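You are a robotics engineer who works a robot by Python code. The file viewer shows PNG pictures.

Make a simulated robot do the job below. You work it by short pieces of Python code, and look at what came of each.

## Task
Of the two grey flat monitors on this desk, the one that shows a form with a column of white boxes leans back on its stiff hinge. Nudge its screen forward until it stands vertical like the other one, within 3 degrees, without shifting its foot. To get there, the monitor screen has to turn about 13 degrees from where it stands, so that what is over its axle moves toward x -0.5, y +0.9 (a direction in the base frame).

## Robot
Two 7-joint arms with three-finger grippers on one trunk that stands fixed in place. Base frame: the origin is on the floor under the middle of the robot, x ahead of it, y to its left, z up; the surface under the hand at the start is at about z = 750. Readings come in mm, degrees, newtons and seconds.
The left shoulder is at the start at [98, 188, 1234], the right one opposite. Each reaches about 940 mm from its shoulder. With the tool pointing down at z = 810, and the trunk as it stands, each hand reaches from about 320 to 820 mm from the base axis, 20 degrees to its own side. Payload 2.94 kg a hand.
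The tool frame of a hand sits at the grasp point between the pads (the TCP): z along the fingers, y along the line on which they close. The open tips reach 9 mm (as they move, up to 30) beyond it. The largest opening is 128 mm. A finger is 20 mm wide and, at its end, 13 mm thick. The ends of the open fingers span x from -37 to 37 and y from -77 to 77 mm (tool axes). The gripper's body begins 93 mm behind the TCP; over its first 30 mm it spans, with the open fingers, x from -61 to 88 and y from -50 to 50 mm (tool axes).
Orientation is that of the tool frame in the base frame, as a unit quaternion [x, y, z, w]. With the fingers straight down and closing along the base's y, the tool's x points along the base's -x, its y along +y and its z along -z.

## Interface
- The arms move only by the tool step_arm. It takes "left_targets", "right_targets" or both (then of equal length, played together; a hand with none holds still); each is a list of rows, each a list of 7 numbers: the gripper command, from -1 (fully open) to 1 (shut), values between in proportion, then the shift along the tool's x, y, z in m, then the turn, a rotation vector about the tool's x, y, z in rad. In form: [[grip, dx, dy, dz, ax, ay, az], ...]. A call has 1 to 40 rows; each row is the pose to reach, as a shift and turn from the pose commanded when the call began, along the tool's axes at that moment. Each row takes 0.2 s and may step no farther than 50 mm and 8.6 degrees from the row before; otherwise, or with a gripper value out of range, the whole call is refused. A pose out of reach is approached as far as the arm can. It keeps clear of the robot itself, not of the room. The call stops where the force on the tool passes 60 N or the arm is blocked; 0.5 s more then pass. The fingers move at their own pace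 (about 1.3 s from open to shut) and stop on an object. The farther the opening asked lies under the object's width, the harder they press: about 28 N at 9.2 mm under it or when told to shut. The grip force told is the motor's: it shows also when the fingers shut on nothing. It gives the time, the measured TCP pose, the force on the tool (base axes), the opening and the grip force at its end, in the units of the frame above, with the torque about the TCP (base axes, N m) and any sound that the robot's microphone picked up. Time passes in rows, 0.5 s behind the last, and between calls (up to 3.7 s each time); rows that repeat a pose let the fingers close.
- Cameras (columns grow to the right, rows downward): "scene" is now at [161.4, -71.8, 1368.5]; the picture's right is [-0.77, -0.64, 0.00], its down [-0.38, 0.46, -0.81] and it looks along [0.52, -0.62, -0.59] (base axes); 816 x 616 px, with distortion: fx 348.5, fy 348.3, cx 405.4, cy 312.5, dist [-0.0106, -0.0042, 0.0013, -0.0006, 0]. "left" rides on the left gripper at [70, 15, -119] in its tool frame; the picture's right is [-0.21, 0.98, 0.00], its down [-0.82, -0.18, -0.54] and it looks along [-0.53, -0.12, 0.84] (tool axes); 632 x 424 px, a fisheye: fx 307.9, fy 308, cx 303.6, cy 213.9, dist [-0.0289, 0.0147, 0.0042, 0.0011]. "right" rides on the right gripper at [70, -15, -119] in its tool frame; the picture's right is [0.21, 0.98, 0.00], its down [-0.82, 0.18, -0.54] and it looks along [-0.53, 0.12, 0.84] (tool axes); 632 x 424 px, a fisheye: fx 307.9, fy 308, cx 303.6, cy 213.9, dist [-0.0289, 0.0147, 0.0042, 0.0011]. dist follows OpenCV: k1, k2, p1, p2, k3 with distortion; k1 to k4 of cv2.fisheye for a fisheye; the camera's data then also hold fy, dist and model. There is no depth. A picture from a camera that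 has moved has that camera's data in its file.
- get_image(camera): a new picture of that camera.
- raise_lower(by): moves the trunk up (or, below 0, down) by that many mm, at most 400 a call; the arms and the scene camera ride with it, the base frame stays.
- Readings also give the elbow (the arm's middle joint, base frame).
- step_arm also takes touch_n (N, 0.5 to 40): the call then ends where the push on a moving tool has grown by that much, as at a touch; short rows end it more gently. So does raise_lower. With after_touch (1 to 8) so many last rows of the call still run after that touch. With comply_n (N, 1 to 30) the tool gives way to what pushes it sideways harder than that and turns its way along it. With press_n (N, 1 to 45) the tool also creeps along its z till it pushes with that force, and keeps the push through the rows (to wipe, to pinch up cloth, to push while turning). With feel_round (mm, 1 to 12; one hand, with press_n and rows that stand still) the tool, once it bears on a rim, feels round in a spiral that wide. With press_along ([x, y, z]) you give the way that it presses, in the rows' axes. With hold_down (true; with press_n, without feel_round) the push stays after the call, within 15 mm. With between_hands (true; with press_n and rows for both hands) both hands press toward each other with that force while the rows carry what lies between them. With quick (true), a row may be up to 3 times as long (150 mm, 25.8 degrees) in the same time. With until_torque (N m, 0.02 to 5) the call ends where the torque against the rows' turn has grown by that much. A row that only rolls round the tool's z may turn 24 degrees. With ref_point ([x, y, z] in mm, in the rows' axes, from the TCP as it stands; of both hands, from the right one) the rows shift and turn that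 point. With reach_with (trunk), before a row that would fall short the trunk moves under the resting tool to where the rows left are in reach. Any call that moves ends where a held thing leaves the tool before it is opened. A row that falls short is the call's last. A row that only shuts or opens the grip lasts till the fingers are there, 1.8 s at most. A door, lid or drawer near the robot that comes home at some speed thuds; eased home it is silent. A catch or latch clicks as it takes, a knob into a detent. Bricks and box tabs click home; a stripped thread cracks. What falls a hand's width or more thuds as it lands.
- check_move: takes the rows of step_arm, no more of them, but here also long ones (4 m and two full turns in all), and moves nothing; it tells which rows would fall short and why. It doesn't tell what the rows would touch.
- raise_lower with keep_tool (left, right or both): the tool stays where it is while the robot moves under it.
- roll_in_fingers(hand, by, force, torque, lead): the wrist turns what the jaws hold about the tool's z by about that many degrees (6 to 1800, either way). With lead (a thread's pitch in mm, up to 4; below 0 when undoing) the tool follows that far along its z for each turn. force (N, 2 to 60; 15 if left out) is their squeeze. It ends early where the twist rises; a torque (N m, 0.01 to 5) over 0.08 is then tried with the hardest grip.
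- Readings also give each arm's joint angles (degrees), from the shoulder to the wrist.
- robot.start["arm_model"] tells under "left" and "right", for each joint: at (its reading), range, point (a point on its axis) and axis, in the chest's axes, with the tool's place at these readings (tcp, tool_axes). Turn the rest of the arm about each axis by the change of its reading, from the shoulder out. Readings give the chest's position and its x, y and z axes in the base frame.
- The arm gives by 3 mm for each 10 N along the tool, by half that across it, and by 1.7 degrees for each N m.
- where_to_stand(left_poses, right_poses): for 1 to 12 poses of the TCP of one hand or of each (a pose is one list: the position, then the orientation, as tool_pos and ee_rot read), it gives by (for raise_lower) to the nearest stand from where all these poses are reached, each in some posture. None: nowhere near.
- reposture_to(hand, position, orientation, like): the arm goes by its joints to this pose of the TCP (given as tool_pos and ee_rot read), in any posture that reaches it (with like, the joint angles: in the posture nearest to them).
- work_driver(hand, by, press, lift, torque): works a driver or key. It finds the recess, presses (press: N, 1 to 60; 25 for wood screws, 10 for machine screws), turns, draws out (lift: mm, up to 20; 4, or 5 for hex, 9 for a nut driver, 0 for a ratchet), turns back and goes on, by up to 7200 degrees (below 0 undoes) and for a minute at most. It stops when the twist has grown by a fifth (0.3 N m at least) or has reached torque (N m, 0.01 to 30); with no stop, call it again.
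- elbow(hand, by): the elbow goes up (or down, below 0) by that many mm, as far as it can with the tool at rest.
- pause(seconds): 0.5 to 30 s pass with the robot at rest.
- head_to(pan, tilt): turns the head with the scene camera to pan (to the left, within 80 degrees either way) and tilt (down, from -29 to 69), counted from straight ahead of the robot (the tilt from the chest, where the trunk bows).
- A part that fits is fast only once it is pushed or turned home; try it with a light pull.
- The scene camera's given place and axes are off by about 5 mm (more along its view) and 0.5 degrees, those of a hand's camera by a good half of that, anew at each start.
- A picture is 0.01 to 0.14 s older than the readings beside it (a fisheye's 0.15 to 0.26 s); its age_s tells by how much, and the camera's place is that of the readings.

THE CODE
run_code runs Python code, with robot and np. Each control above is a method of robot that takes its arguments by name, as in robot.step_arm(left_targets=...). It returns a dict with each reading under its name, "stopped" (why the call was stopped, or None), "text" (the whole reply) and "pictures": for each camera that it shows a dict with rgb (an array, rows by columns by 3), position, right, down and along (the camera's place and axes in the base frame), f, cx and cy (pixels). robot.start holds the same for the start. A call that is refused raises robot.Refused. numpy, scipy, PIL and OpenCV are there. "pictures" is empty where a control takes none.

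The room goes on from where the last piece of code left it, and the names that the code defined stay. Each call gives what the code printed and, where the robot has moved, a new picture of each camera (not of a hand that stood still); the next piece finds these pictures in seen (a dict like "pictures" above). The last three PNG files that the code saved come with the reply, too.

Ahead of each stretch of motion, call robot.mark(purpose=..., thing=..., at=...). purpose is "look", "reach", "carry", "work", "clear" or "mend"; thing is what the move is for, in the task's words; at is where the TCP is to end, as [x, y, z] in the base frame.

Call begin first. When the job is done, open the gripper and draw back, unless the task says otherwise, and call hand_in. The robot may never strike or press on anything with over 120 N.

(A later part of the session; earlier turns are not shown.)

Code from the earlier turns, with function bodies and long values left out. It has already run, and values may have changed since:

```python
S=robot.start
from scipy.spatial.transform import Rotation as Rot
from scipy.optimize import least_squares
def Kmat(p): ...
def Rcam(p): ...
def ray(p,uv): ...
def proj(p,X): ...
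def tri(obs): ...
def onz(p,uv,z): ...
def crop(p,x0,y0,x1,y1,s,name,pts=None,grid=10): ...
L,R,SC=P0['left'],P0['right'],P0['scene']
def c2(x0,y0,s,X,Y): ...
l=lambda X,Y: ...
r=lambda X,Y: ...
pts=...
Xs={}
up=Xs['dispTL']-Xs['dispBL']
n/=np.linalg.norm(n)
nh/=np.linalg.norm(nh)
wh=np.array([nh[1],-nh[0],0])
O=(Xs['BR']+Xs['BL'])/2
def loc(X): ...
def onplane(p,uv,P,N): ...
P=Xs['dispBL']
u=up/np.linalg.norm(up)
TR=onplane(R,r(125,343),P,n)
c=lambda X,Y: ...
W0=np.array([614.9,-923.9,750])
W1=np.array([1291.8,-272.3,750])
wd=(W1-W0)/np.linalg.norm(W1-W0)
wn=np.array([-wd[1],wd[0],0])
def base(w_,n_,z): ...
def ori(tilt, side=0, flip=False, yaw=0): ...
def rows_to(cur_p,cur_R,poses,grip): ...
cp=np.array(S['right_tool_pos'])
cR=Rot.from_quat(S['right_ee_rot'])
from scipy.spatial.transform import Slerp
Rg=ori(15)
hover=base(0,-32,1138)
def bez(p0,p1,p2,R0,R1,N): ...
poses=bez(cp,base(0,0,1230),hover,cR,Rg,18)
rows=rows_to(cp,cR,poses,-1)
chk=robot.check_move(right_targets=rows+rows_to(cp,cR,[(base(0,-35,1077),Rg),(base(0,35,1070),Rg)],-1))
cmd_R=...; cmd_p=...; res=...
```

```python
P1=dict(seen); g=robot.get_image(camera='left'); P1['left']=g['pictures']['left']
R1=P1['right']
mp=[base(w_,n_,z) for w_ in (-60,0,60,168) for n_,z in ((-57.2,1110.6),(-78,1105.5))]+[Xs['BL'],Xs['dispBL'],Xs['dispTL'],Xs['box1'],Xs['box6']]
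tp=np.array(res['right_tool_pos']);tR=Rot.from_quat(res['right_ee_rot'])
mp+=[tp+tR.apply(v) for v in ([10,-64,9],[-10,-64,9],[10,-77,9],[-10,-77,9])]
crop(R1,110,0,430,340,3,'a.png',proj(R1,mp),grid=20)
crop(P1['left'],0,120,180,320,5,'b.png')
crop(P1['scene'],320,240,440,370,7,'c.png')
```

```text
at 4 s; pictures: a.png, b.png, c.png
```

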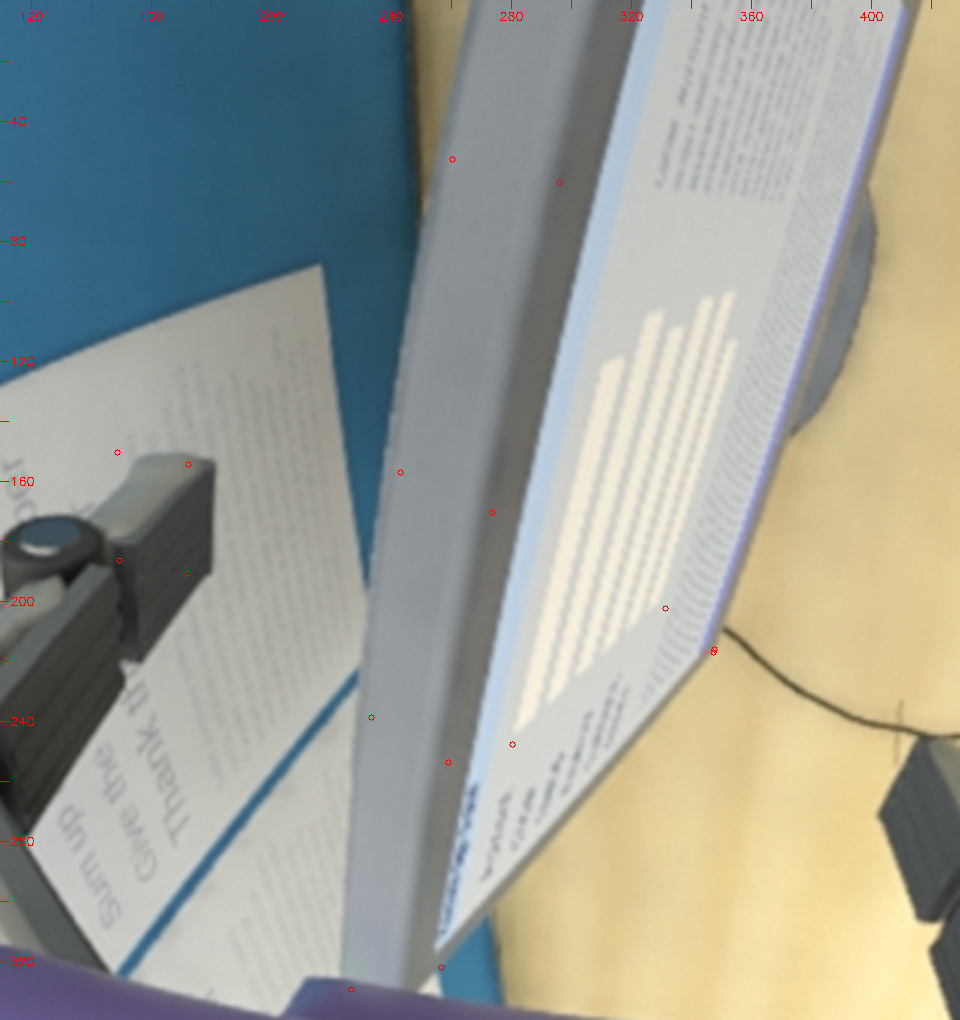

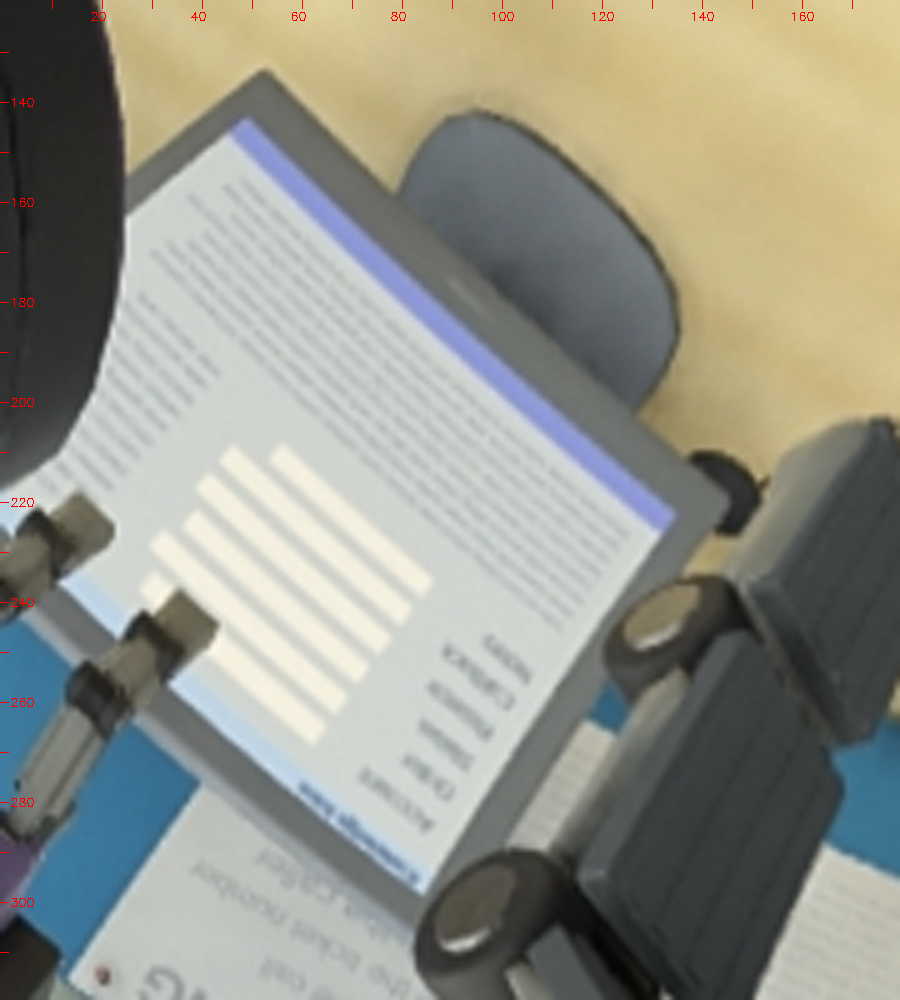

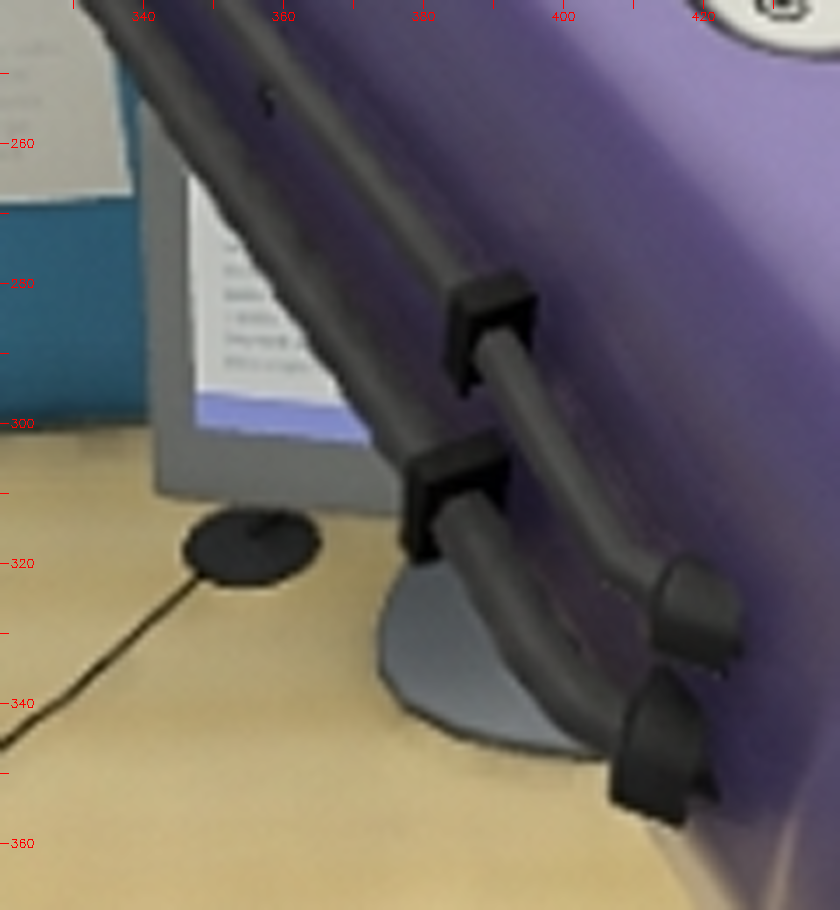

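```python
r1=lambda X,Y:c2(110,0,3,X,Y)
for k,uv in {'dispTL':r1(436,953),'box1':r1(513,737),'dispBL':r1(712,652)}.items():
    X,e=tri([(L,pts[k][0]),(R,pts[k][1]),(R1,uv)]);print(k,loc(X),np.round(e,2))
def line(p0,p1,N,Rr,ease=True):
    return [(p0+(p1-p0)*((lambda t:t*t*(3-2*t) if ease else t)(i/N)),Rr) for i in range(1,N+1)]
low=base(0,-34,1081)
robot.mark(purpose='reach',thing='back of the leaning monitor screen, at its top edge',at=[float(v) for v in low])
res=robot.step_arm(right_targets=rows_to(cmd_p,cmd_R,line(cmd_p,low,5,Rg),-1))
print(res['stopped'],loc(res['right_tool_pos']),res['right_ft_force'])
P2=res['pictures']; cmd_p=low.copy()
if res['stopped'] is None and np.linalg.norm(res['right_ft_force'])<3:
    tgt=base(0,-12,1080)
    robot.mark(purpose='work',thing='monitor screen: nudge it forward to vertical',at=[float(v) for v in tgt])
    res=robot.step_arm(right_targets=rows_to(cmd_p,cmd_R,line(cmd_p,tgt,7,Rg,False),-1),touch_n=12)
    print(res['text']); print(loc(res['right_tool_pos']))
    P3=dict(res['pictures']); P3['left']=robot.get_image(camera='left')['pictures']['left']
    crop(P3['left'],0,120,180,320,5,'b.png')
```

```text
dispTL [ 152.786  -56.646 1093.375] [0.37 0.87 1.87]
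box1 [  80.085  -51.749 1072.312] [0.22 0.73 1.45]
dispBL [152.34   -2.557 873.226] [0.14 0.17 0.14]
None [  -0.706  -34.358 1080.2  ] [0.5, -0.2, -0.2]
time_s: 7.3
left_tool_pos: [532.3, -83.3, 1292.3]
left_ee_rot: [0.001, 1.0, 0.0, 0.0]
left_ft_force: [0.6, -0.2, 0.8]
left_ft_torque: [-0.04, -0.04, 0.05]
left_grip_width: 128.1
left_grasp_force: 0.1
left_joint angles: [135.8, 36.6, -59.0, 75.5, -72.5, 115.2, -103.6]
left_elbow: [433.8, 198.3, 1377.4]
right_tool_pos: [611.9, -625.1, 1081.2]
right_ee_rot: [-0.258, 0.957, -0.126, 0.036]
right_ft_force: [3.0, -4.2, 2.3]
right_ft_torque: [-0.06, -0.05, 0.02]
right_grip_width: 127.9
right_grasp_force: 0.4
right_joint angles: [123.4, 33.5, 104.3, 66.5, 84.6, 78.2, 76.4]
right_elbow: [453.4, -257.3, 1291.0]
right joints allow a turn about the tool's z of: [90.0, -250.0]
trunk travel left (down, up): [-426.0, 121.0]
chest position: [49.7, -0.6, 1218.2]
chest axes: [[0.8932, 0.0001, -0.4497], [0.0, 1.0, 0.0002], [0.4497, -0.0002, 0.8932]]
head pan, tilt: [-50.2, 36.4]
[   0.437  -14.758 1081.2  ]
at 7 s; pictures: scene, right, b.png
```

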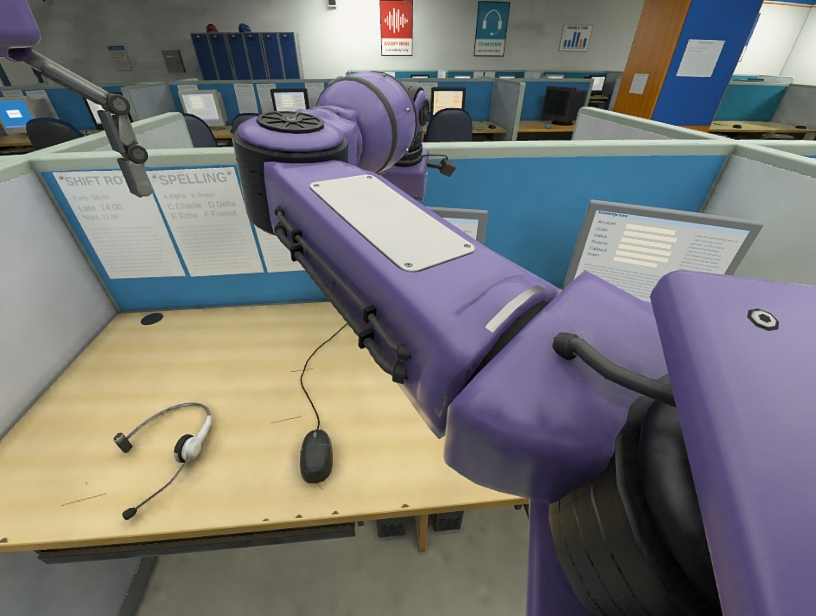

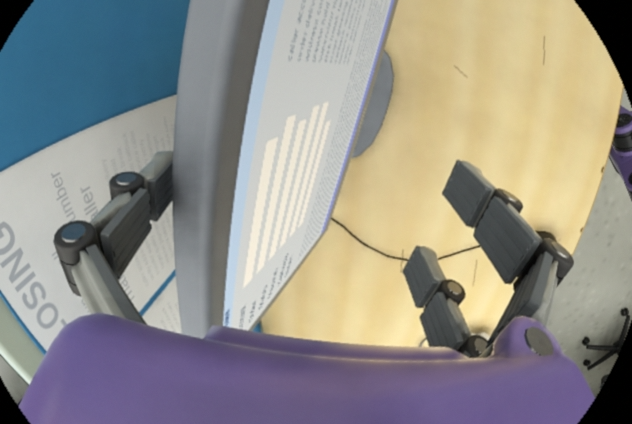

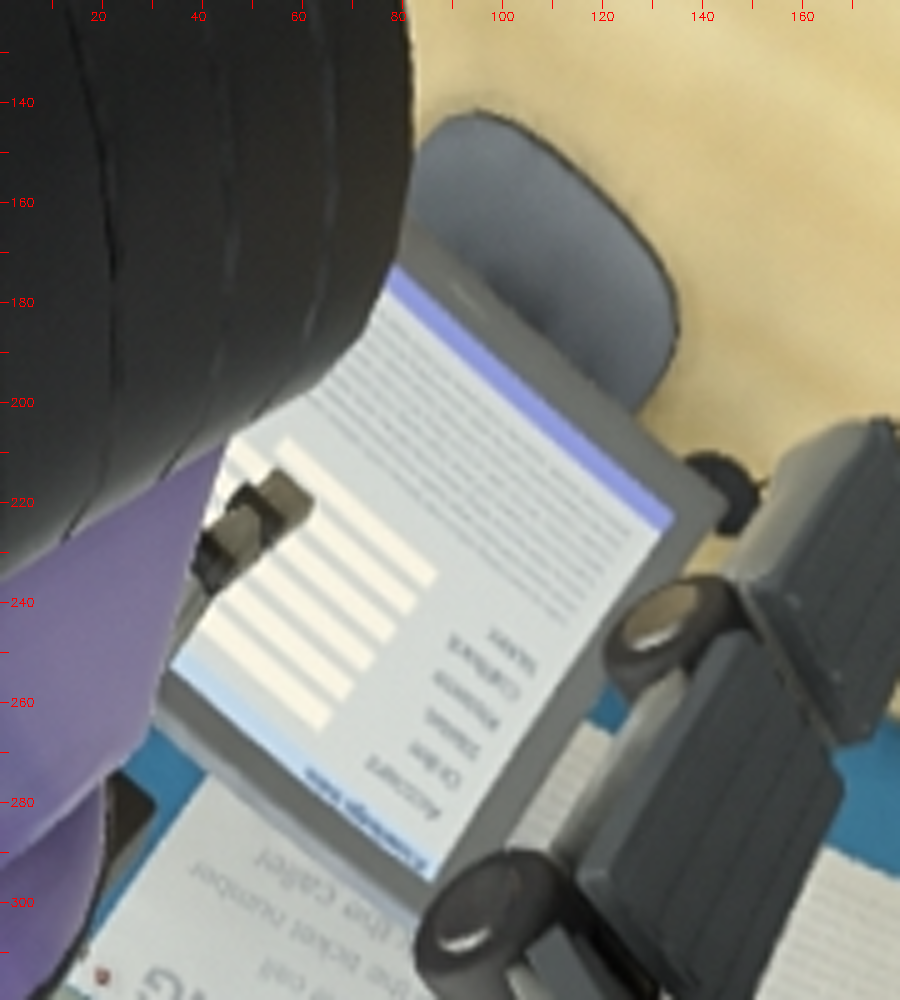

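```python
R3=P3['right'];L3=P3['left']
crop(R3,200,180,350,340,6,'a.png')
crop(L3,50,200,160,310,8,'b.png')
crop(P2['right'],200,180,380,340,5,'c.png')
```

```text
Traceback (most recent call last):
  File "code9", line 2, in <module>
    R3=P3['right'];L3=P3['left']
       ~~^^^^^^^^^
KeyError: 'right'
at 7 s; pictures: none, as the robot has not moved
```

```python
print(seen.keys(),P2.keys(),P3.keys())
P3['right']=robot.get_image(camera='right')['pictures']['right']
R3=P3['right'];L3=P3['left']
crop(R3,200,180,350,340,6,'a.png')
crop(L3,50,200,160,310,8,'b.png')
```

```text
dict_keys(['scene', 'right', 'left']) dict_keys([]) dict_keys(['left'])
at 7 s; pictures: a.png, b.png
```

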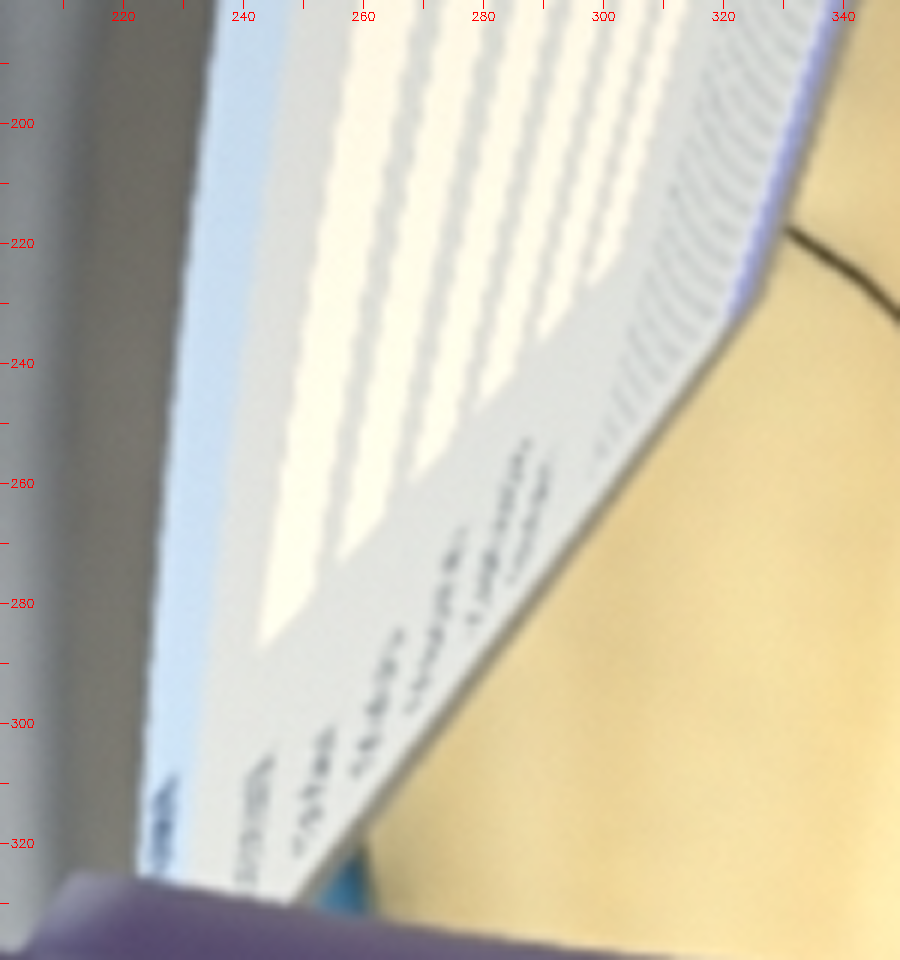

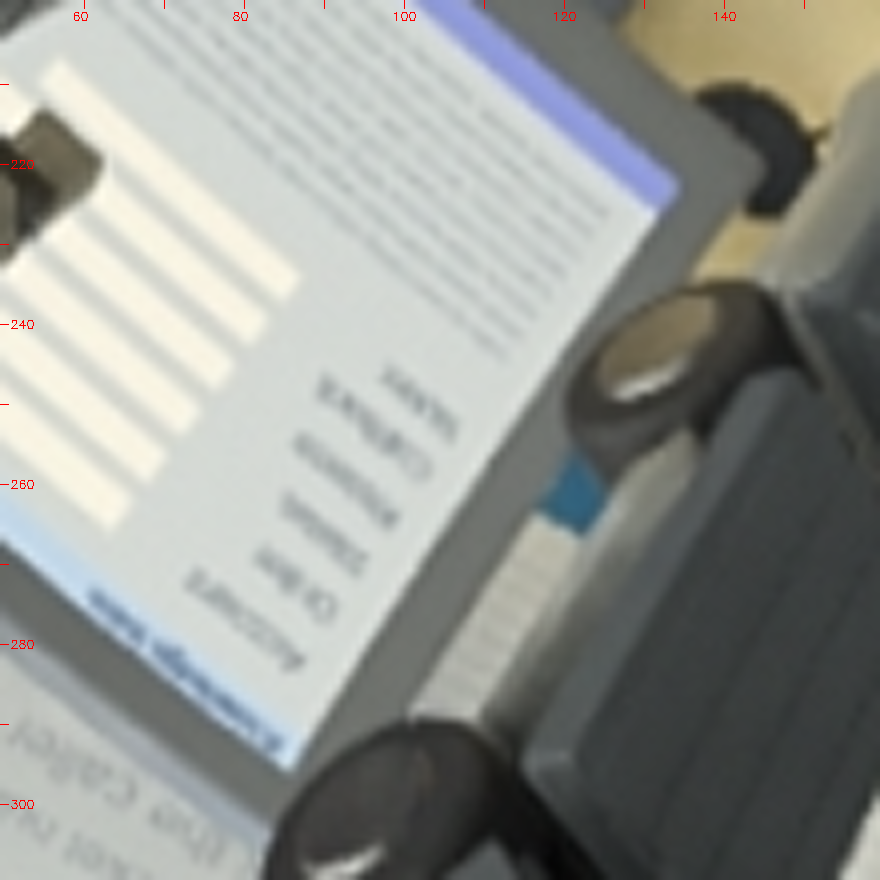

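```python
r3=lambda X,Y:c2(200,180,6,X,Y); l3=lambda X,Y:c2(50,200,8,X,Y)
A1={'box1':tri([(L,pts['box1'][0]),(R1,r1(513,737))]),'dispBL':tri([(L,pts['dispBL'][0]),(R1,r1(712,652))]),'dispTL':tri([(L,pts['dispTL'][0]),(R1,r1(436,953))])}
A3={'box1':tri([(L3,l3(110,535)),(R3,r3(258,657))]),'dispBL':tri([(L3,l3(682,187)),(R3,r3(750,302))])}
for A in (A1,A3):
    for k,(X,e) in A.items(): print(k,loc(X),np.round(e,2))
    d=loc(A['box1'][0])-loc(A['dispBL'][0]); print('lean',np.degrees(np.arctan2(-d[1],d[2])))
for k,uv in {'dispTL':l3(292,773),'dispBL':l3(682,187)}.items():
    print(k,loc(onplane(L3,uv,base(152.5,0,0),wh)),loc(onplane(L,pts[k][0],base(152.5,0,0),wh)))
```

```text
box1 [  79.602  -51.824 1071.534] [0.16 0.37]
dispBL [152.269  -2.769 873.411] [0.03 0.02]
dispTL [ 151.813  -57.242 1092.863] [0.39 0.81]
lean 13.90669406424378
box1 [  78.339  -41.045 1071.298] [0.21 0.71]
dispBL [151.958  -9.347 866.382] [0.33 0.62]
lean 8.793148149138181
dispTL [  152.5   -3106.319  -569.005] [  152.5   -1844.364   148.471]
dispBL [152.5    48.822 924.511] [ 152.5   -630.     255.313]
at 7 s; pictures: none, as the robot has not moved
```

```python
cmd_p=tgt.copy()
tgt=base(0,7,1079)
robot.mark(purpose='work',thing='monitor screen: nudge it forward to vertical',at=[float(v) for v in tgt])
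res=robot.step_arm(right_targets=rows_to(cmd_p,cmd_R,line(cmd_p,tgt,6,Rg,False),-1),touch_n=10)
print(res['stopped'],loc(res['right_tool_pos']),res['right_ft_force'],res['right_ft_torque'])
P4={c:robot.get_image(camera=c)['pictures'][c] for c in ('left','right','scene')}
R4=P4['right'];L4=P4['left']
crop(R4,200,180,350,340,6,'a.png')
crop(L4,50,200,160,310,8,'b.png')
crop(L4,0,120,180,320,5,'c.png')
```

```text
None [   0.211    3.094 1080.6  ] [2.0, -4.1, 0.0] [0.1, 0.04, -0.01]
at 9 s; pictures: scene, right, a.png, b.png, c.png
```

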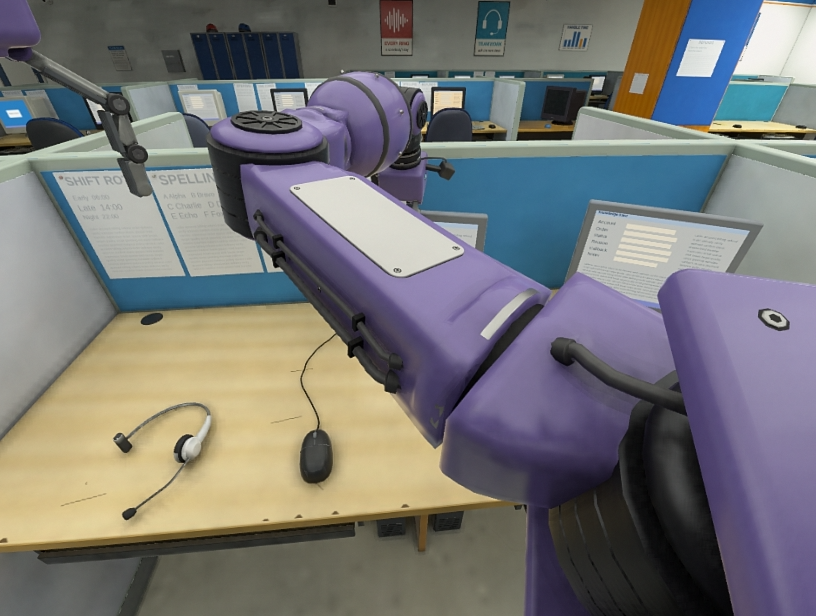

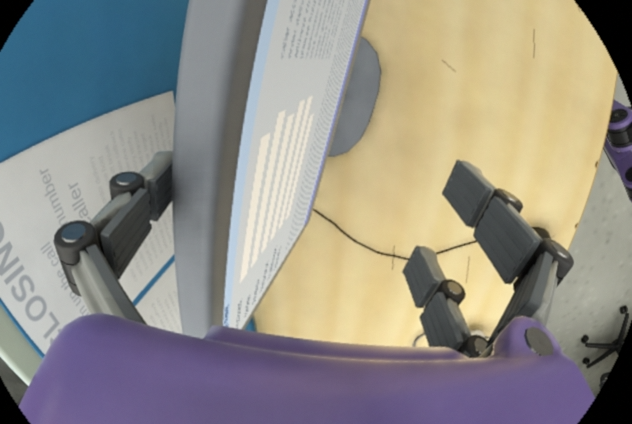

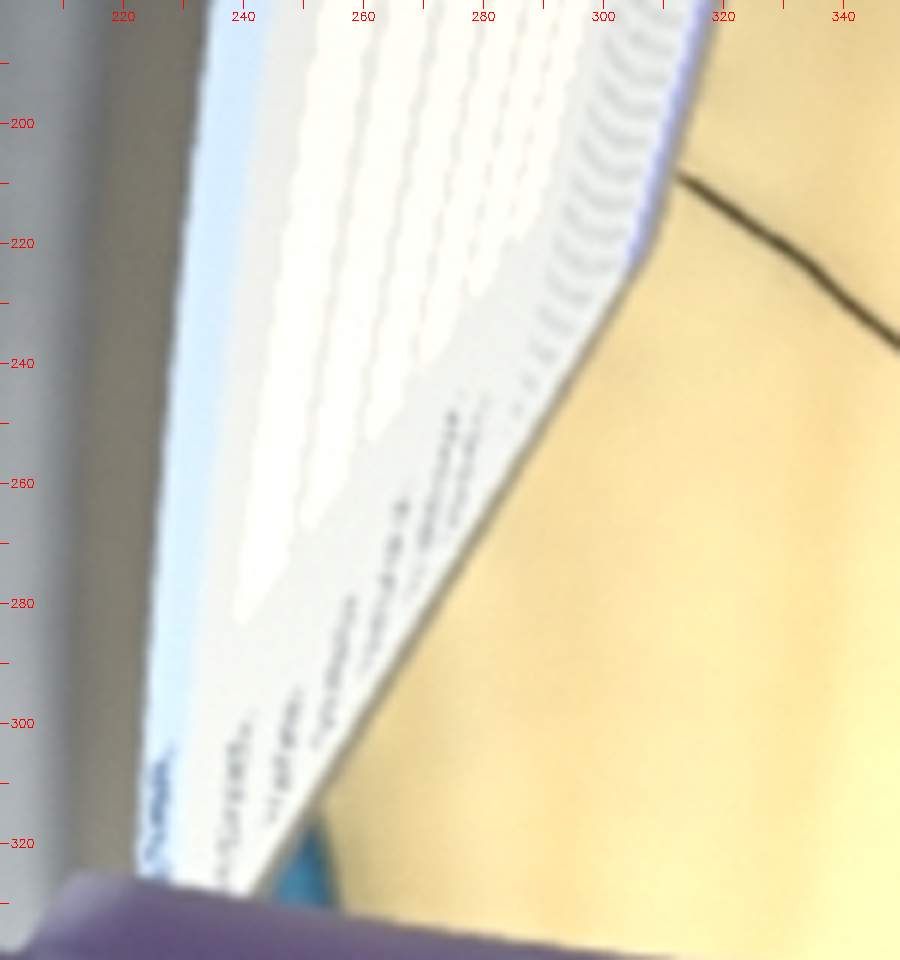

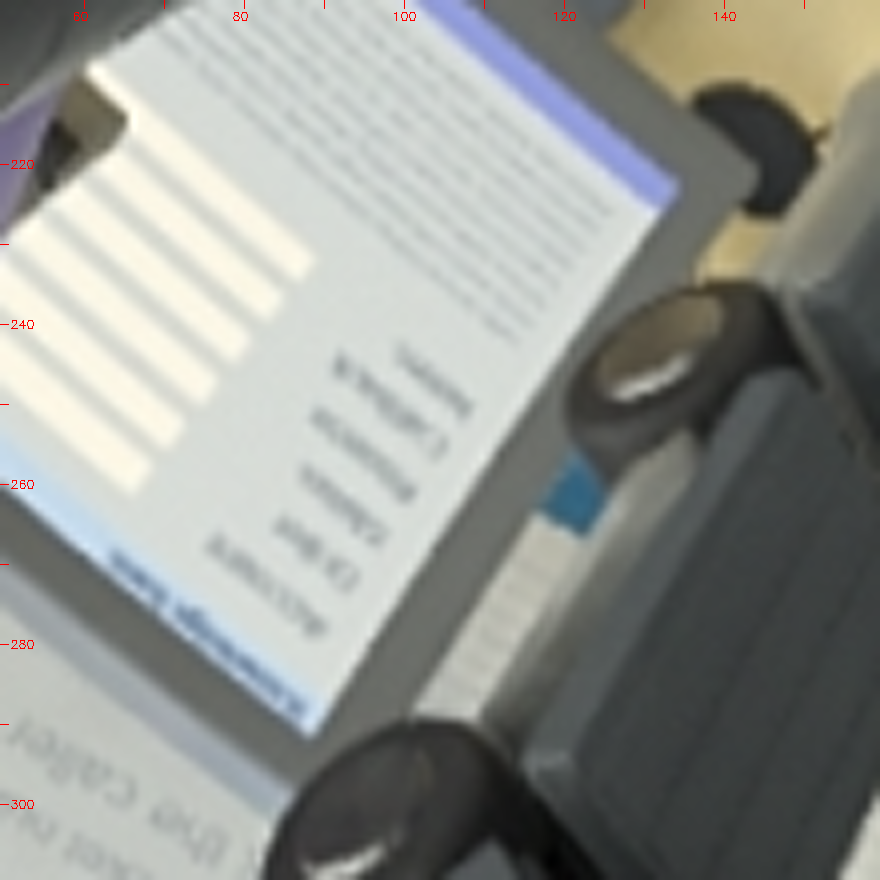

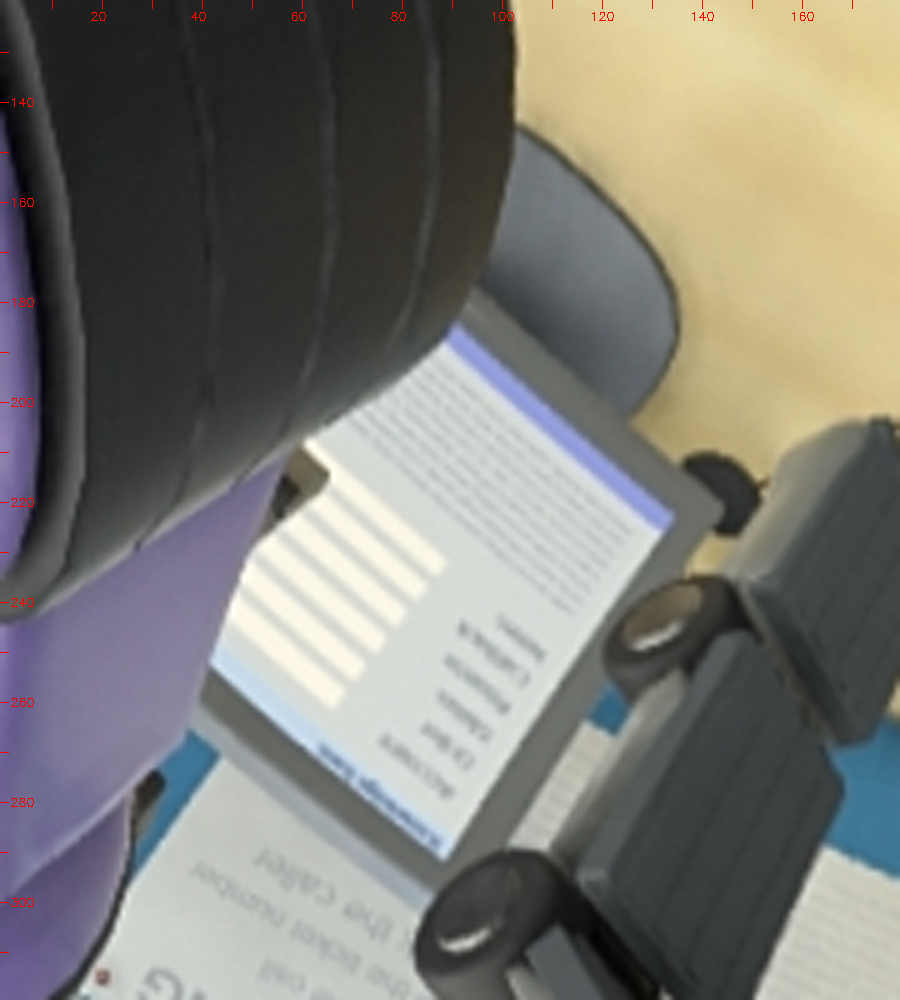

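```python
A4={'box1':tri([(L4,l3(133,498)),(R4,r3(236,630))]),'dispBL':tri([(L4,l3(681,187)),(R4,r3(643,260))])}
for k,(X,e) in A4.items(): print(k,loc(X),np.round(e,2))
d=loc(A4['box1'][0])-loc(A4['dispBL'][0]); print('lean',np.degrees(np.arctan2(-d[1],d[2])))
sc1=lambda X,Y:c2(320,240,7,X,Y)
obs=[] # (state, cam name, pic, feature, uv)
for k,(a,b) in pts.items(): obs+=[(0,'L',L,k,a),(0,'R',R,k,b)]
obs+=[(0,'R',R,'dispTR',r(176,362))]
obs+=[(0,'R',R1,'box1',r1(513,737)),(0,'R',R1,'dispBL',r1(712,652)),(0,'R',R1,'dispTL',r1(436,953))]
obs+=[(0,'S',P1['scene'],'dispBL',sc1(196,428)),(0,'S',P1['scene'],'BL',sc1(155,494))]
obs+=[(1,'L',L3,'box1',l3(110,535)),(1,'L',L3,'dispBL',l3(682,187)),(1,'L',L3,'dispTL',l3(292,773)),(1,'L',L3,'box6',l3(302,278)),(1,'R',R3,'box1',r3(258,657)),(1,'R',R3,'dispBL',r3(750,308)),(1,'R',R3,'box6',r3(607,272))]
obs+=[(2,'L',L4,'box1',l3(133,498)),(2,'L',L4,'dispBL',l3(681,187)),(2,'L',L4,'dispTL',l3(314,740)),(2,'L',L4,'box6',l3(318,260)),(2,'R',R4,'box1',r3(236,630)),(2,'R',R4,'dispBL',r3(641,260)),(2,'R',R4,'box6',r3(530,228))]
def corr(p,v):
    q=dict(p); Rc=Rcam(p); M=Rc@Rot.from_rotvec(np.radians(v[:3])).as_matrix()
    q['right'],q['down'],q['along']=M[:,0],M[:,1],M[:,2]; q['position']=p['position']+Rc@v[3:6]; return q
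def model(x,ns):
    yaw,hw,hn,hz,da,db,Wd,Hd,b1a,b1b,b6b,fa,fb=x[:13]; leans=x[13:13+ns]
    F={'dispBL':(Wd/2,0),'dispBR':(-Wd/2,0),'dispTL':(Wd/2,Hd),'dispTR':(-Wd/2,Hd),'box1':(b1a,b1b),'box6':(b1a,b6b),'BL':(fa,fb),'BR':(-fa,fb)}
    Rz=Rot.from_rotvec([0,0,np.radians(yaw)]); w_=Rz.apply(wh); n_=Rz.apply(nh); H=base(hw,hn,hz)
    def pt(s,k):
        t=np.radians(leans[s]); u_=np.array([0,0,1.])*np.cos(t)-n_*np.sin(t); m_=n_*np.cos(t)+np.array([0,0,1.])*np.sin(t)
        a,b=F[k] if isinstance(k,str) else k; return H+w_*a+u_*(b+db)+m_*da
    return pt
def fit(obs,ns,l0):
    def f(x):
        pt=model(x,ns); cv={'L':x[-18:-12],'R':x[-12:-6],'S':x[-6:]}
        e=[(proj(corr(p,cv[c]),pt(s,k))[0]-np.array(uv))/0.5 for s,c,p,k,uv in obs]
        pr=[cv[c]/np.array([.2,.2,.2,2,2,2])/(1.7 if c=='S' else 1) for c in 'LRS']
        return np.concatenate(e+pr)
    x0=np.r_[0,0,-70,950,45,-90,303,228,80,205,110,169,-33,l0,np.zeros(18)]
    s=least_squares(f,x0); C=np.linalg.inv(s.jac.T@s.jac)
    print('rms',np.sqrt(np.mean((s.fun[:-18]*.5)**2))); print(s.x[:13]); print('leans',s.x[13:13+ns],'+-',np.sqrt(np.diag(C))[13:13+ns]); print(s.x[-18:].reshape(3,6))
    return s
sol=fit(obs,3,[13,8,2])
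```

```text
box1 [  79.601  -26.435 1067.292] [0.1  0.38]
dispBL [152.63  -15.011 862.217] [0.15 0.34]
lean 3.1885147538897023
rms 0.37913829925046344
[ -0.24    1.081 -58.872 930.316  39.258 -73.374 305.243 228.73   79.488
 206.926 111.45  168.805 -27.371]
leans [13.717  9.48   3.282] +- [0.216 0.243 0.244]
[[ 0.111  0.079 -0.098  0.928  0.127  0.098]
 [ 0.001  0.098  0.104 -0.743 -0.706 -0.404]
 [-0.038  0.059 -0.005  0.359  0.255  0.095]]
at 9 s; pictures: none, as the robot has not moved
```

```python
cmd_p=tgt.copy()
tgt=base(0,16,1078.5)
robot.mark(purpose='work',thing='monitor screen: nudge it forward to vertical',at=[float(v) for v in tgt])
res=robot.step_arm(right_targets=rows_to(cmd_p,cmd_R,line(cmd_p,tgt,3,Rg,False),-1),touch_n=10)
print(res['stopped'],loc(res['right_tool_pos']),res['right_ft_force'],res['right_ft_torque'])
P5={c:robot.get_image(camera=c)['pictures'][c] for c in ('left','right','scene')}
R5=P5['right'];L5=P5['left']
crop(R5,200,180,350,340,6,'a.png')
crop(L5,50,200,160,310,8,'b.png')
```

```text
None [  -0.142   14.186 1077.9  ] [1.3, -2.1, -0.3] [0.12, 0.08, -0.04]
at 10 s; pictures: scene, right, a.png, b.png
```

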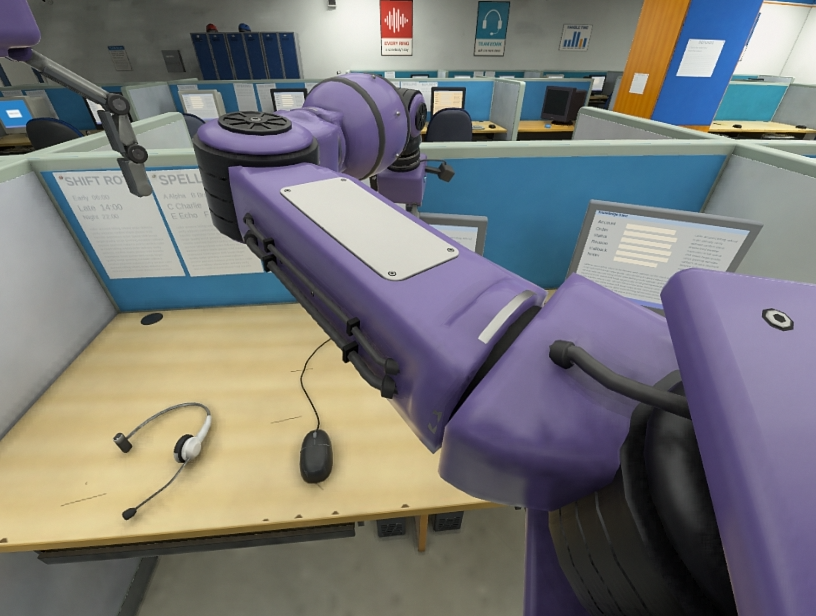

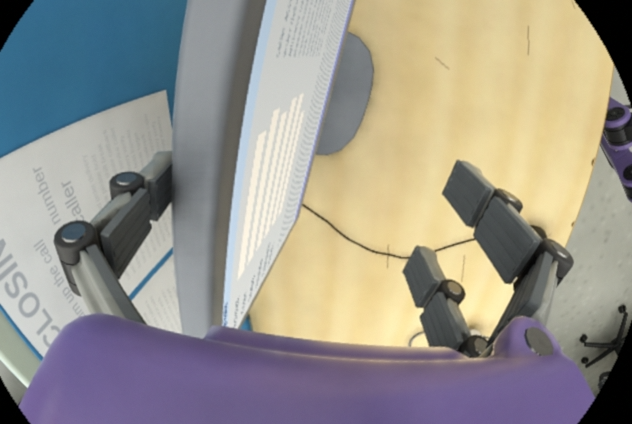

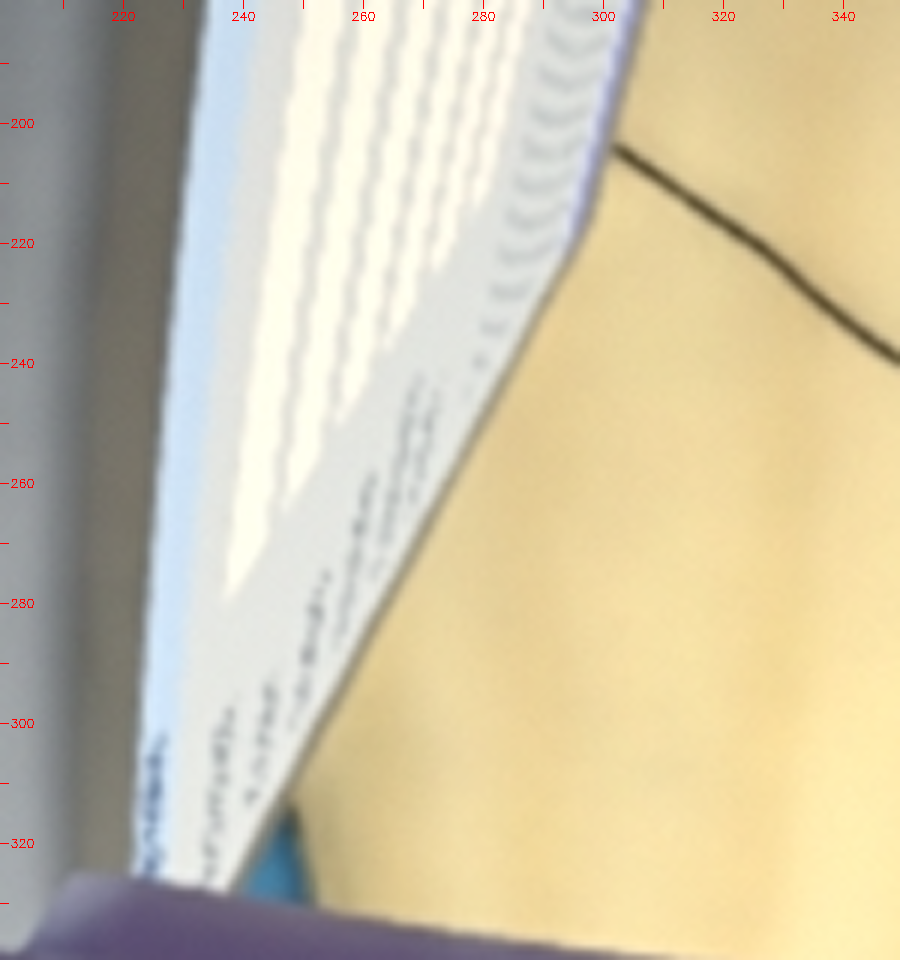

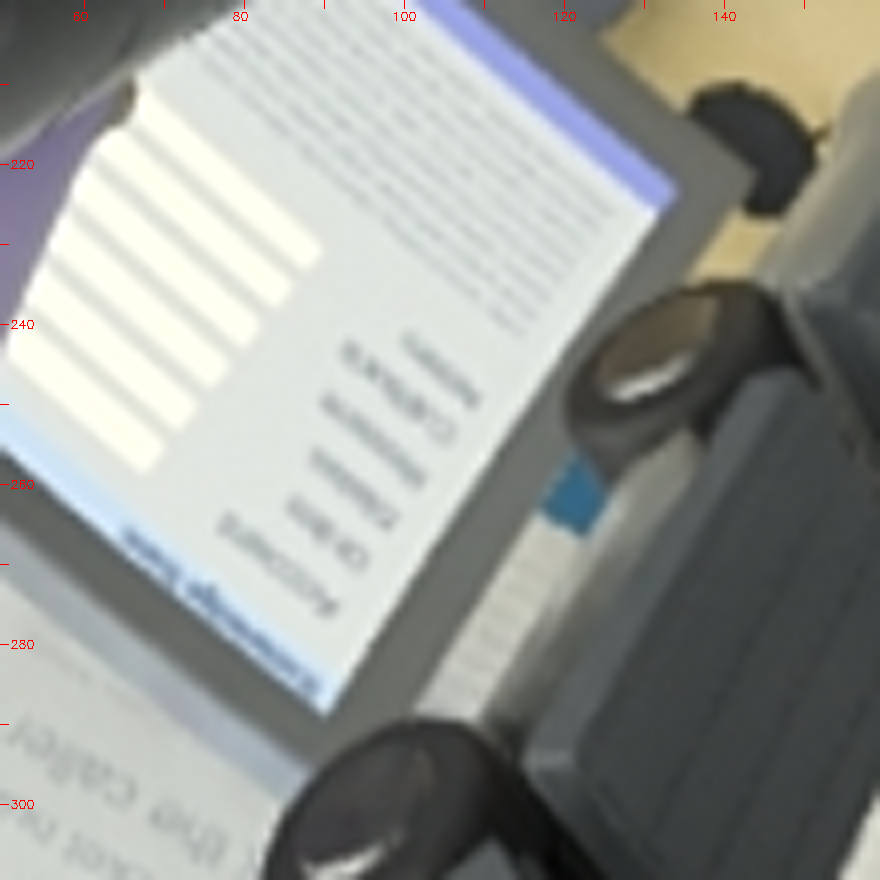

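```python
obs+=[(3,'L',L5,'box1',l3(146,477)),(3,'L',L5,'dispBL',l3(680,191)),(3,'L',L5,'dispTL',l3(327,718)),(3,'L',L5,'box6',l3(327,250)),(3,'R',R5,'box1',r3(226,607)),(3,'R',R5,'dispBL',r3(580,238)),(3,'R',R5,'box6',r3(486,203))]
sol=fit(obs,4,[13,9,3,0])
```

```text
rms 0.42226728373291317
[ -0.297   1.338 -66.627 931.408  47.277 -75.388 305.037 228.183  79.463
 206.381 110.942 168.604 -27.6  ]
leans [13.793  9.636  3.537 -0.082] +- [0.206 0.237 0.221 0.228]
[[ 0.11   0.072 -0.122  0.965 -0.011  0.388]
 [-0.035  0.133  0.131 -0.733 -0.488 -0.709]
 [-0.013  0.04  -0.005  0.237  0.083  0.051]]
at 10 s; pictures: none, as the robot has not moved
```

```python
cmd_p=tgt.copy()
end=base(-70,150,1250)
Q=[cmd_p,base(0,-8,1130),base(0,0,1220),end]
tt=np.linspace(0,1,400)[:,None];C=(1-tt)**3*Q[0]+3*tt*(1-tt)**2*Q[1]+3*tt**2*(1-tt)*Q[2]+tt**3*Q[3]
sa=np.r_[0,np.cumsum(np.linalg.norm(np.diff(C,axis=0),axis=1))];sa/=sa[-1]
N=14;poses=[]
for i in range(1,N+1):
    t=i/N;s=t*t*(3-2*t);poses.append((np.array([np.interp(s,sa,C[:,k]) for k in range(3)]),Rg))
for p,_ in poses: print(loc(p),'back tip',loc(p+Rg.apply([0,-64,9])))
rows=rows_to(cmd_p,cmd_R,poses,-1)
chk=robot.check_move(right_targets=rows);print(chk['text'])
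if 'every row is in reach' in chk['text']:
    robot.mark(purpose='clear',thing='monitor screen',at=[float(v) for v in end])
    res=robot.step_arm(right_targets=rows);print(res['text']);cmd_p=end.copy()
    P6={c:robot.get_image(camera=c)['pictures'][c] for c in ('left','right','scene')}
    crop(P6['left'],0,120,180,320,5,'b.png')
```

```text
[  -0.001   14.415 1082.07 ] back tip [  -0.001  -49.734 1089.941]
[  -0.042   10.663 1092.338] back tip [  -0.042  -53.486 1100.209]
[  -0.38     6.908 1108.688] back tip [  -0.38  -57.24 1116.56]
[  -1.659    5.846 1130.068] back tip [  -1.659  -58.302 1137.939]
[  -4.814   10.181 1154.413] back tip [  -4.814  -53.968 1162.284]
[ -10.544   21.438 1178.566] back tip [ -10.544  -42.711 1186.437]
[ -18.687   38.806 1199.572] back tip [ -18.687  -25.343 1207.443]
[ -28.356   59.843 1216.149] back tip [ -28.356   -4.306 1224.02 ]
[ -38.526   82.008 1228.47 ] back tip [ -38.526   17.86  1236.341]
[ -48.31   103.259 1237.255] back tip [ -48.31    39.111 1245.126]
[ -56.966  121.977 1243.262] back tip [ -56.966   57.828 1251.133]
[ -63.851  136.802 1247.122] back tip [ -63.851   72.653 1254.993]
[ -68.376  146.52  1249.288] back tip [ -68.376   82.371 1257.159]
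[ -70.  150. 1250.] back tip [ -70.      85.851 1257.871]
every row is in reach
time_s: 13.0
left_tool_pos: [532.1, -83.1, 1292.5]
left_ee_rot: [0.001, 1.0, 0.0, 0.0]
left_ft_force: [-0.8, -0.3, -0.4]
left_ft_torque: [0.0, 0.02, 0.01]
left_grip_width: 128.1
left_grasp_force: 0.1
left_joint angles: [135.5, 36.6, -59.1, 75.7, -72.6, 115.0, -103.6]
left_elbow: [432.9, 199.6, 1378.5]
right_tool_pos: [467.4, -519.9, 1250.6]
right_ee_rot: [-0.258, 0.957, -0.126, 0.036]
right_ft_force: [-0.6, 0.0, -0.6]
right_ft_torque: [0.0, 0.01, 0.01]
right_grip_width: 127.9
right_grasp_force: 0.0
right_joint angles: [142.7, 18.6, 88.7, 99.0, 70.6, 89.2, 58.4]
right_elbow: [425.0, -140.2, 1399.6]
right joints allow a turn about the tool's z of: [110.0, -240.0]
trunk travel left (down, up): [-426.0, 121.0]
chest position: [50.1, 0.7, 1219.7]
chest axes: [[0.8945, 0.0, -0.4471], [0.0, 1.0, 0.0], [0.4471, 0.0, 0.8945]]
head pan, tilt: [-50.2, 36.4]
at 13 s; pictures: scene, right, b.png
```

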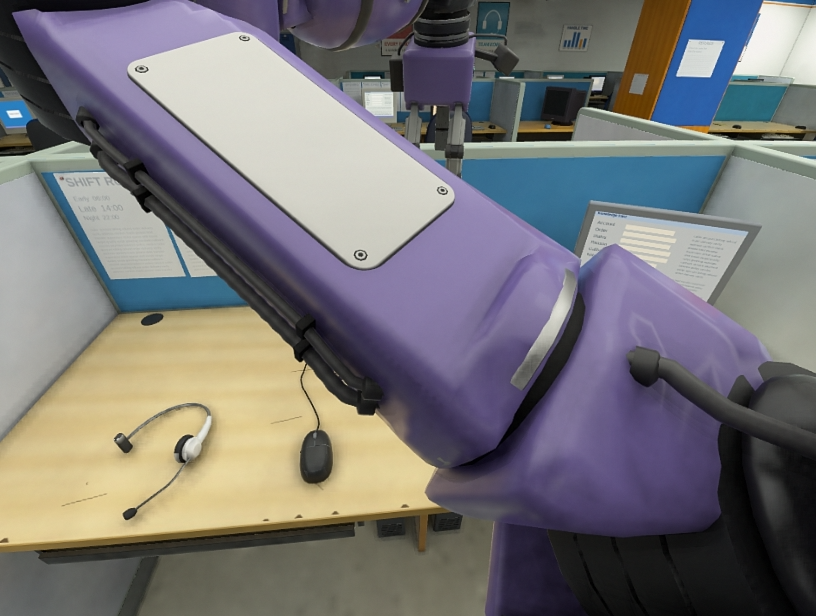

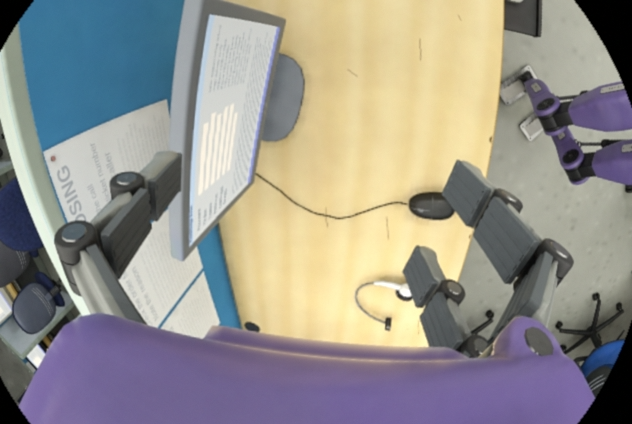

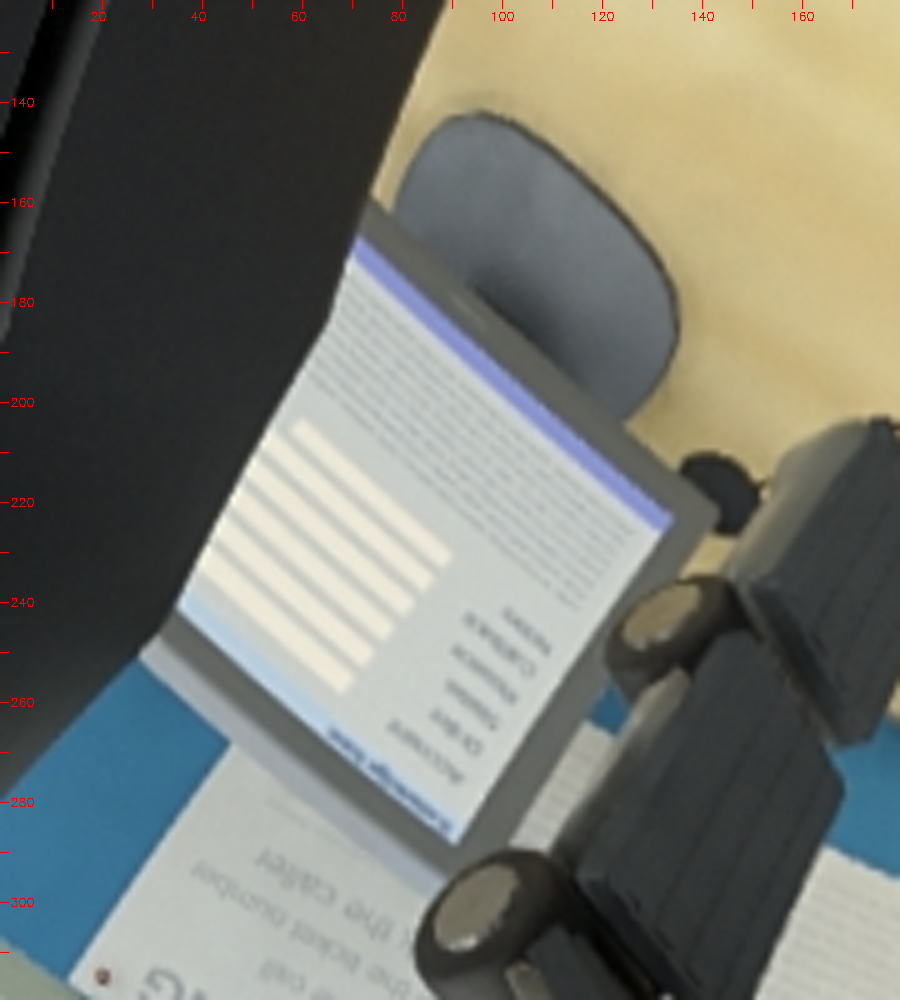

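```python
R6=P6['right'];L6=P6['left']
pt=model(sol.x,4)
crop(R6,160,0,320,270,4,'a.png',proj(corr(R6,sol.x[-12:-6]),[pt(3,k) for k in ('dispBL','dispBR','dispTL','dispTR','box1','box6')]))
crop(L6,50,200,160,310,8,'b.png')
```

```text
at 13 s; pictures: a.png, b.png
```

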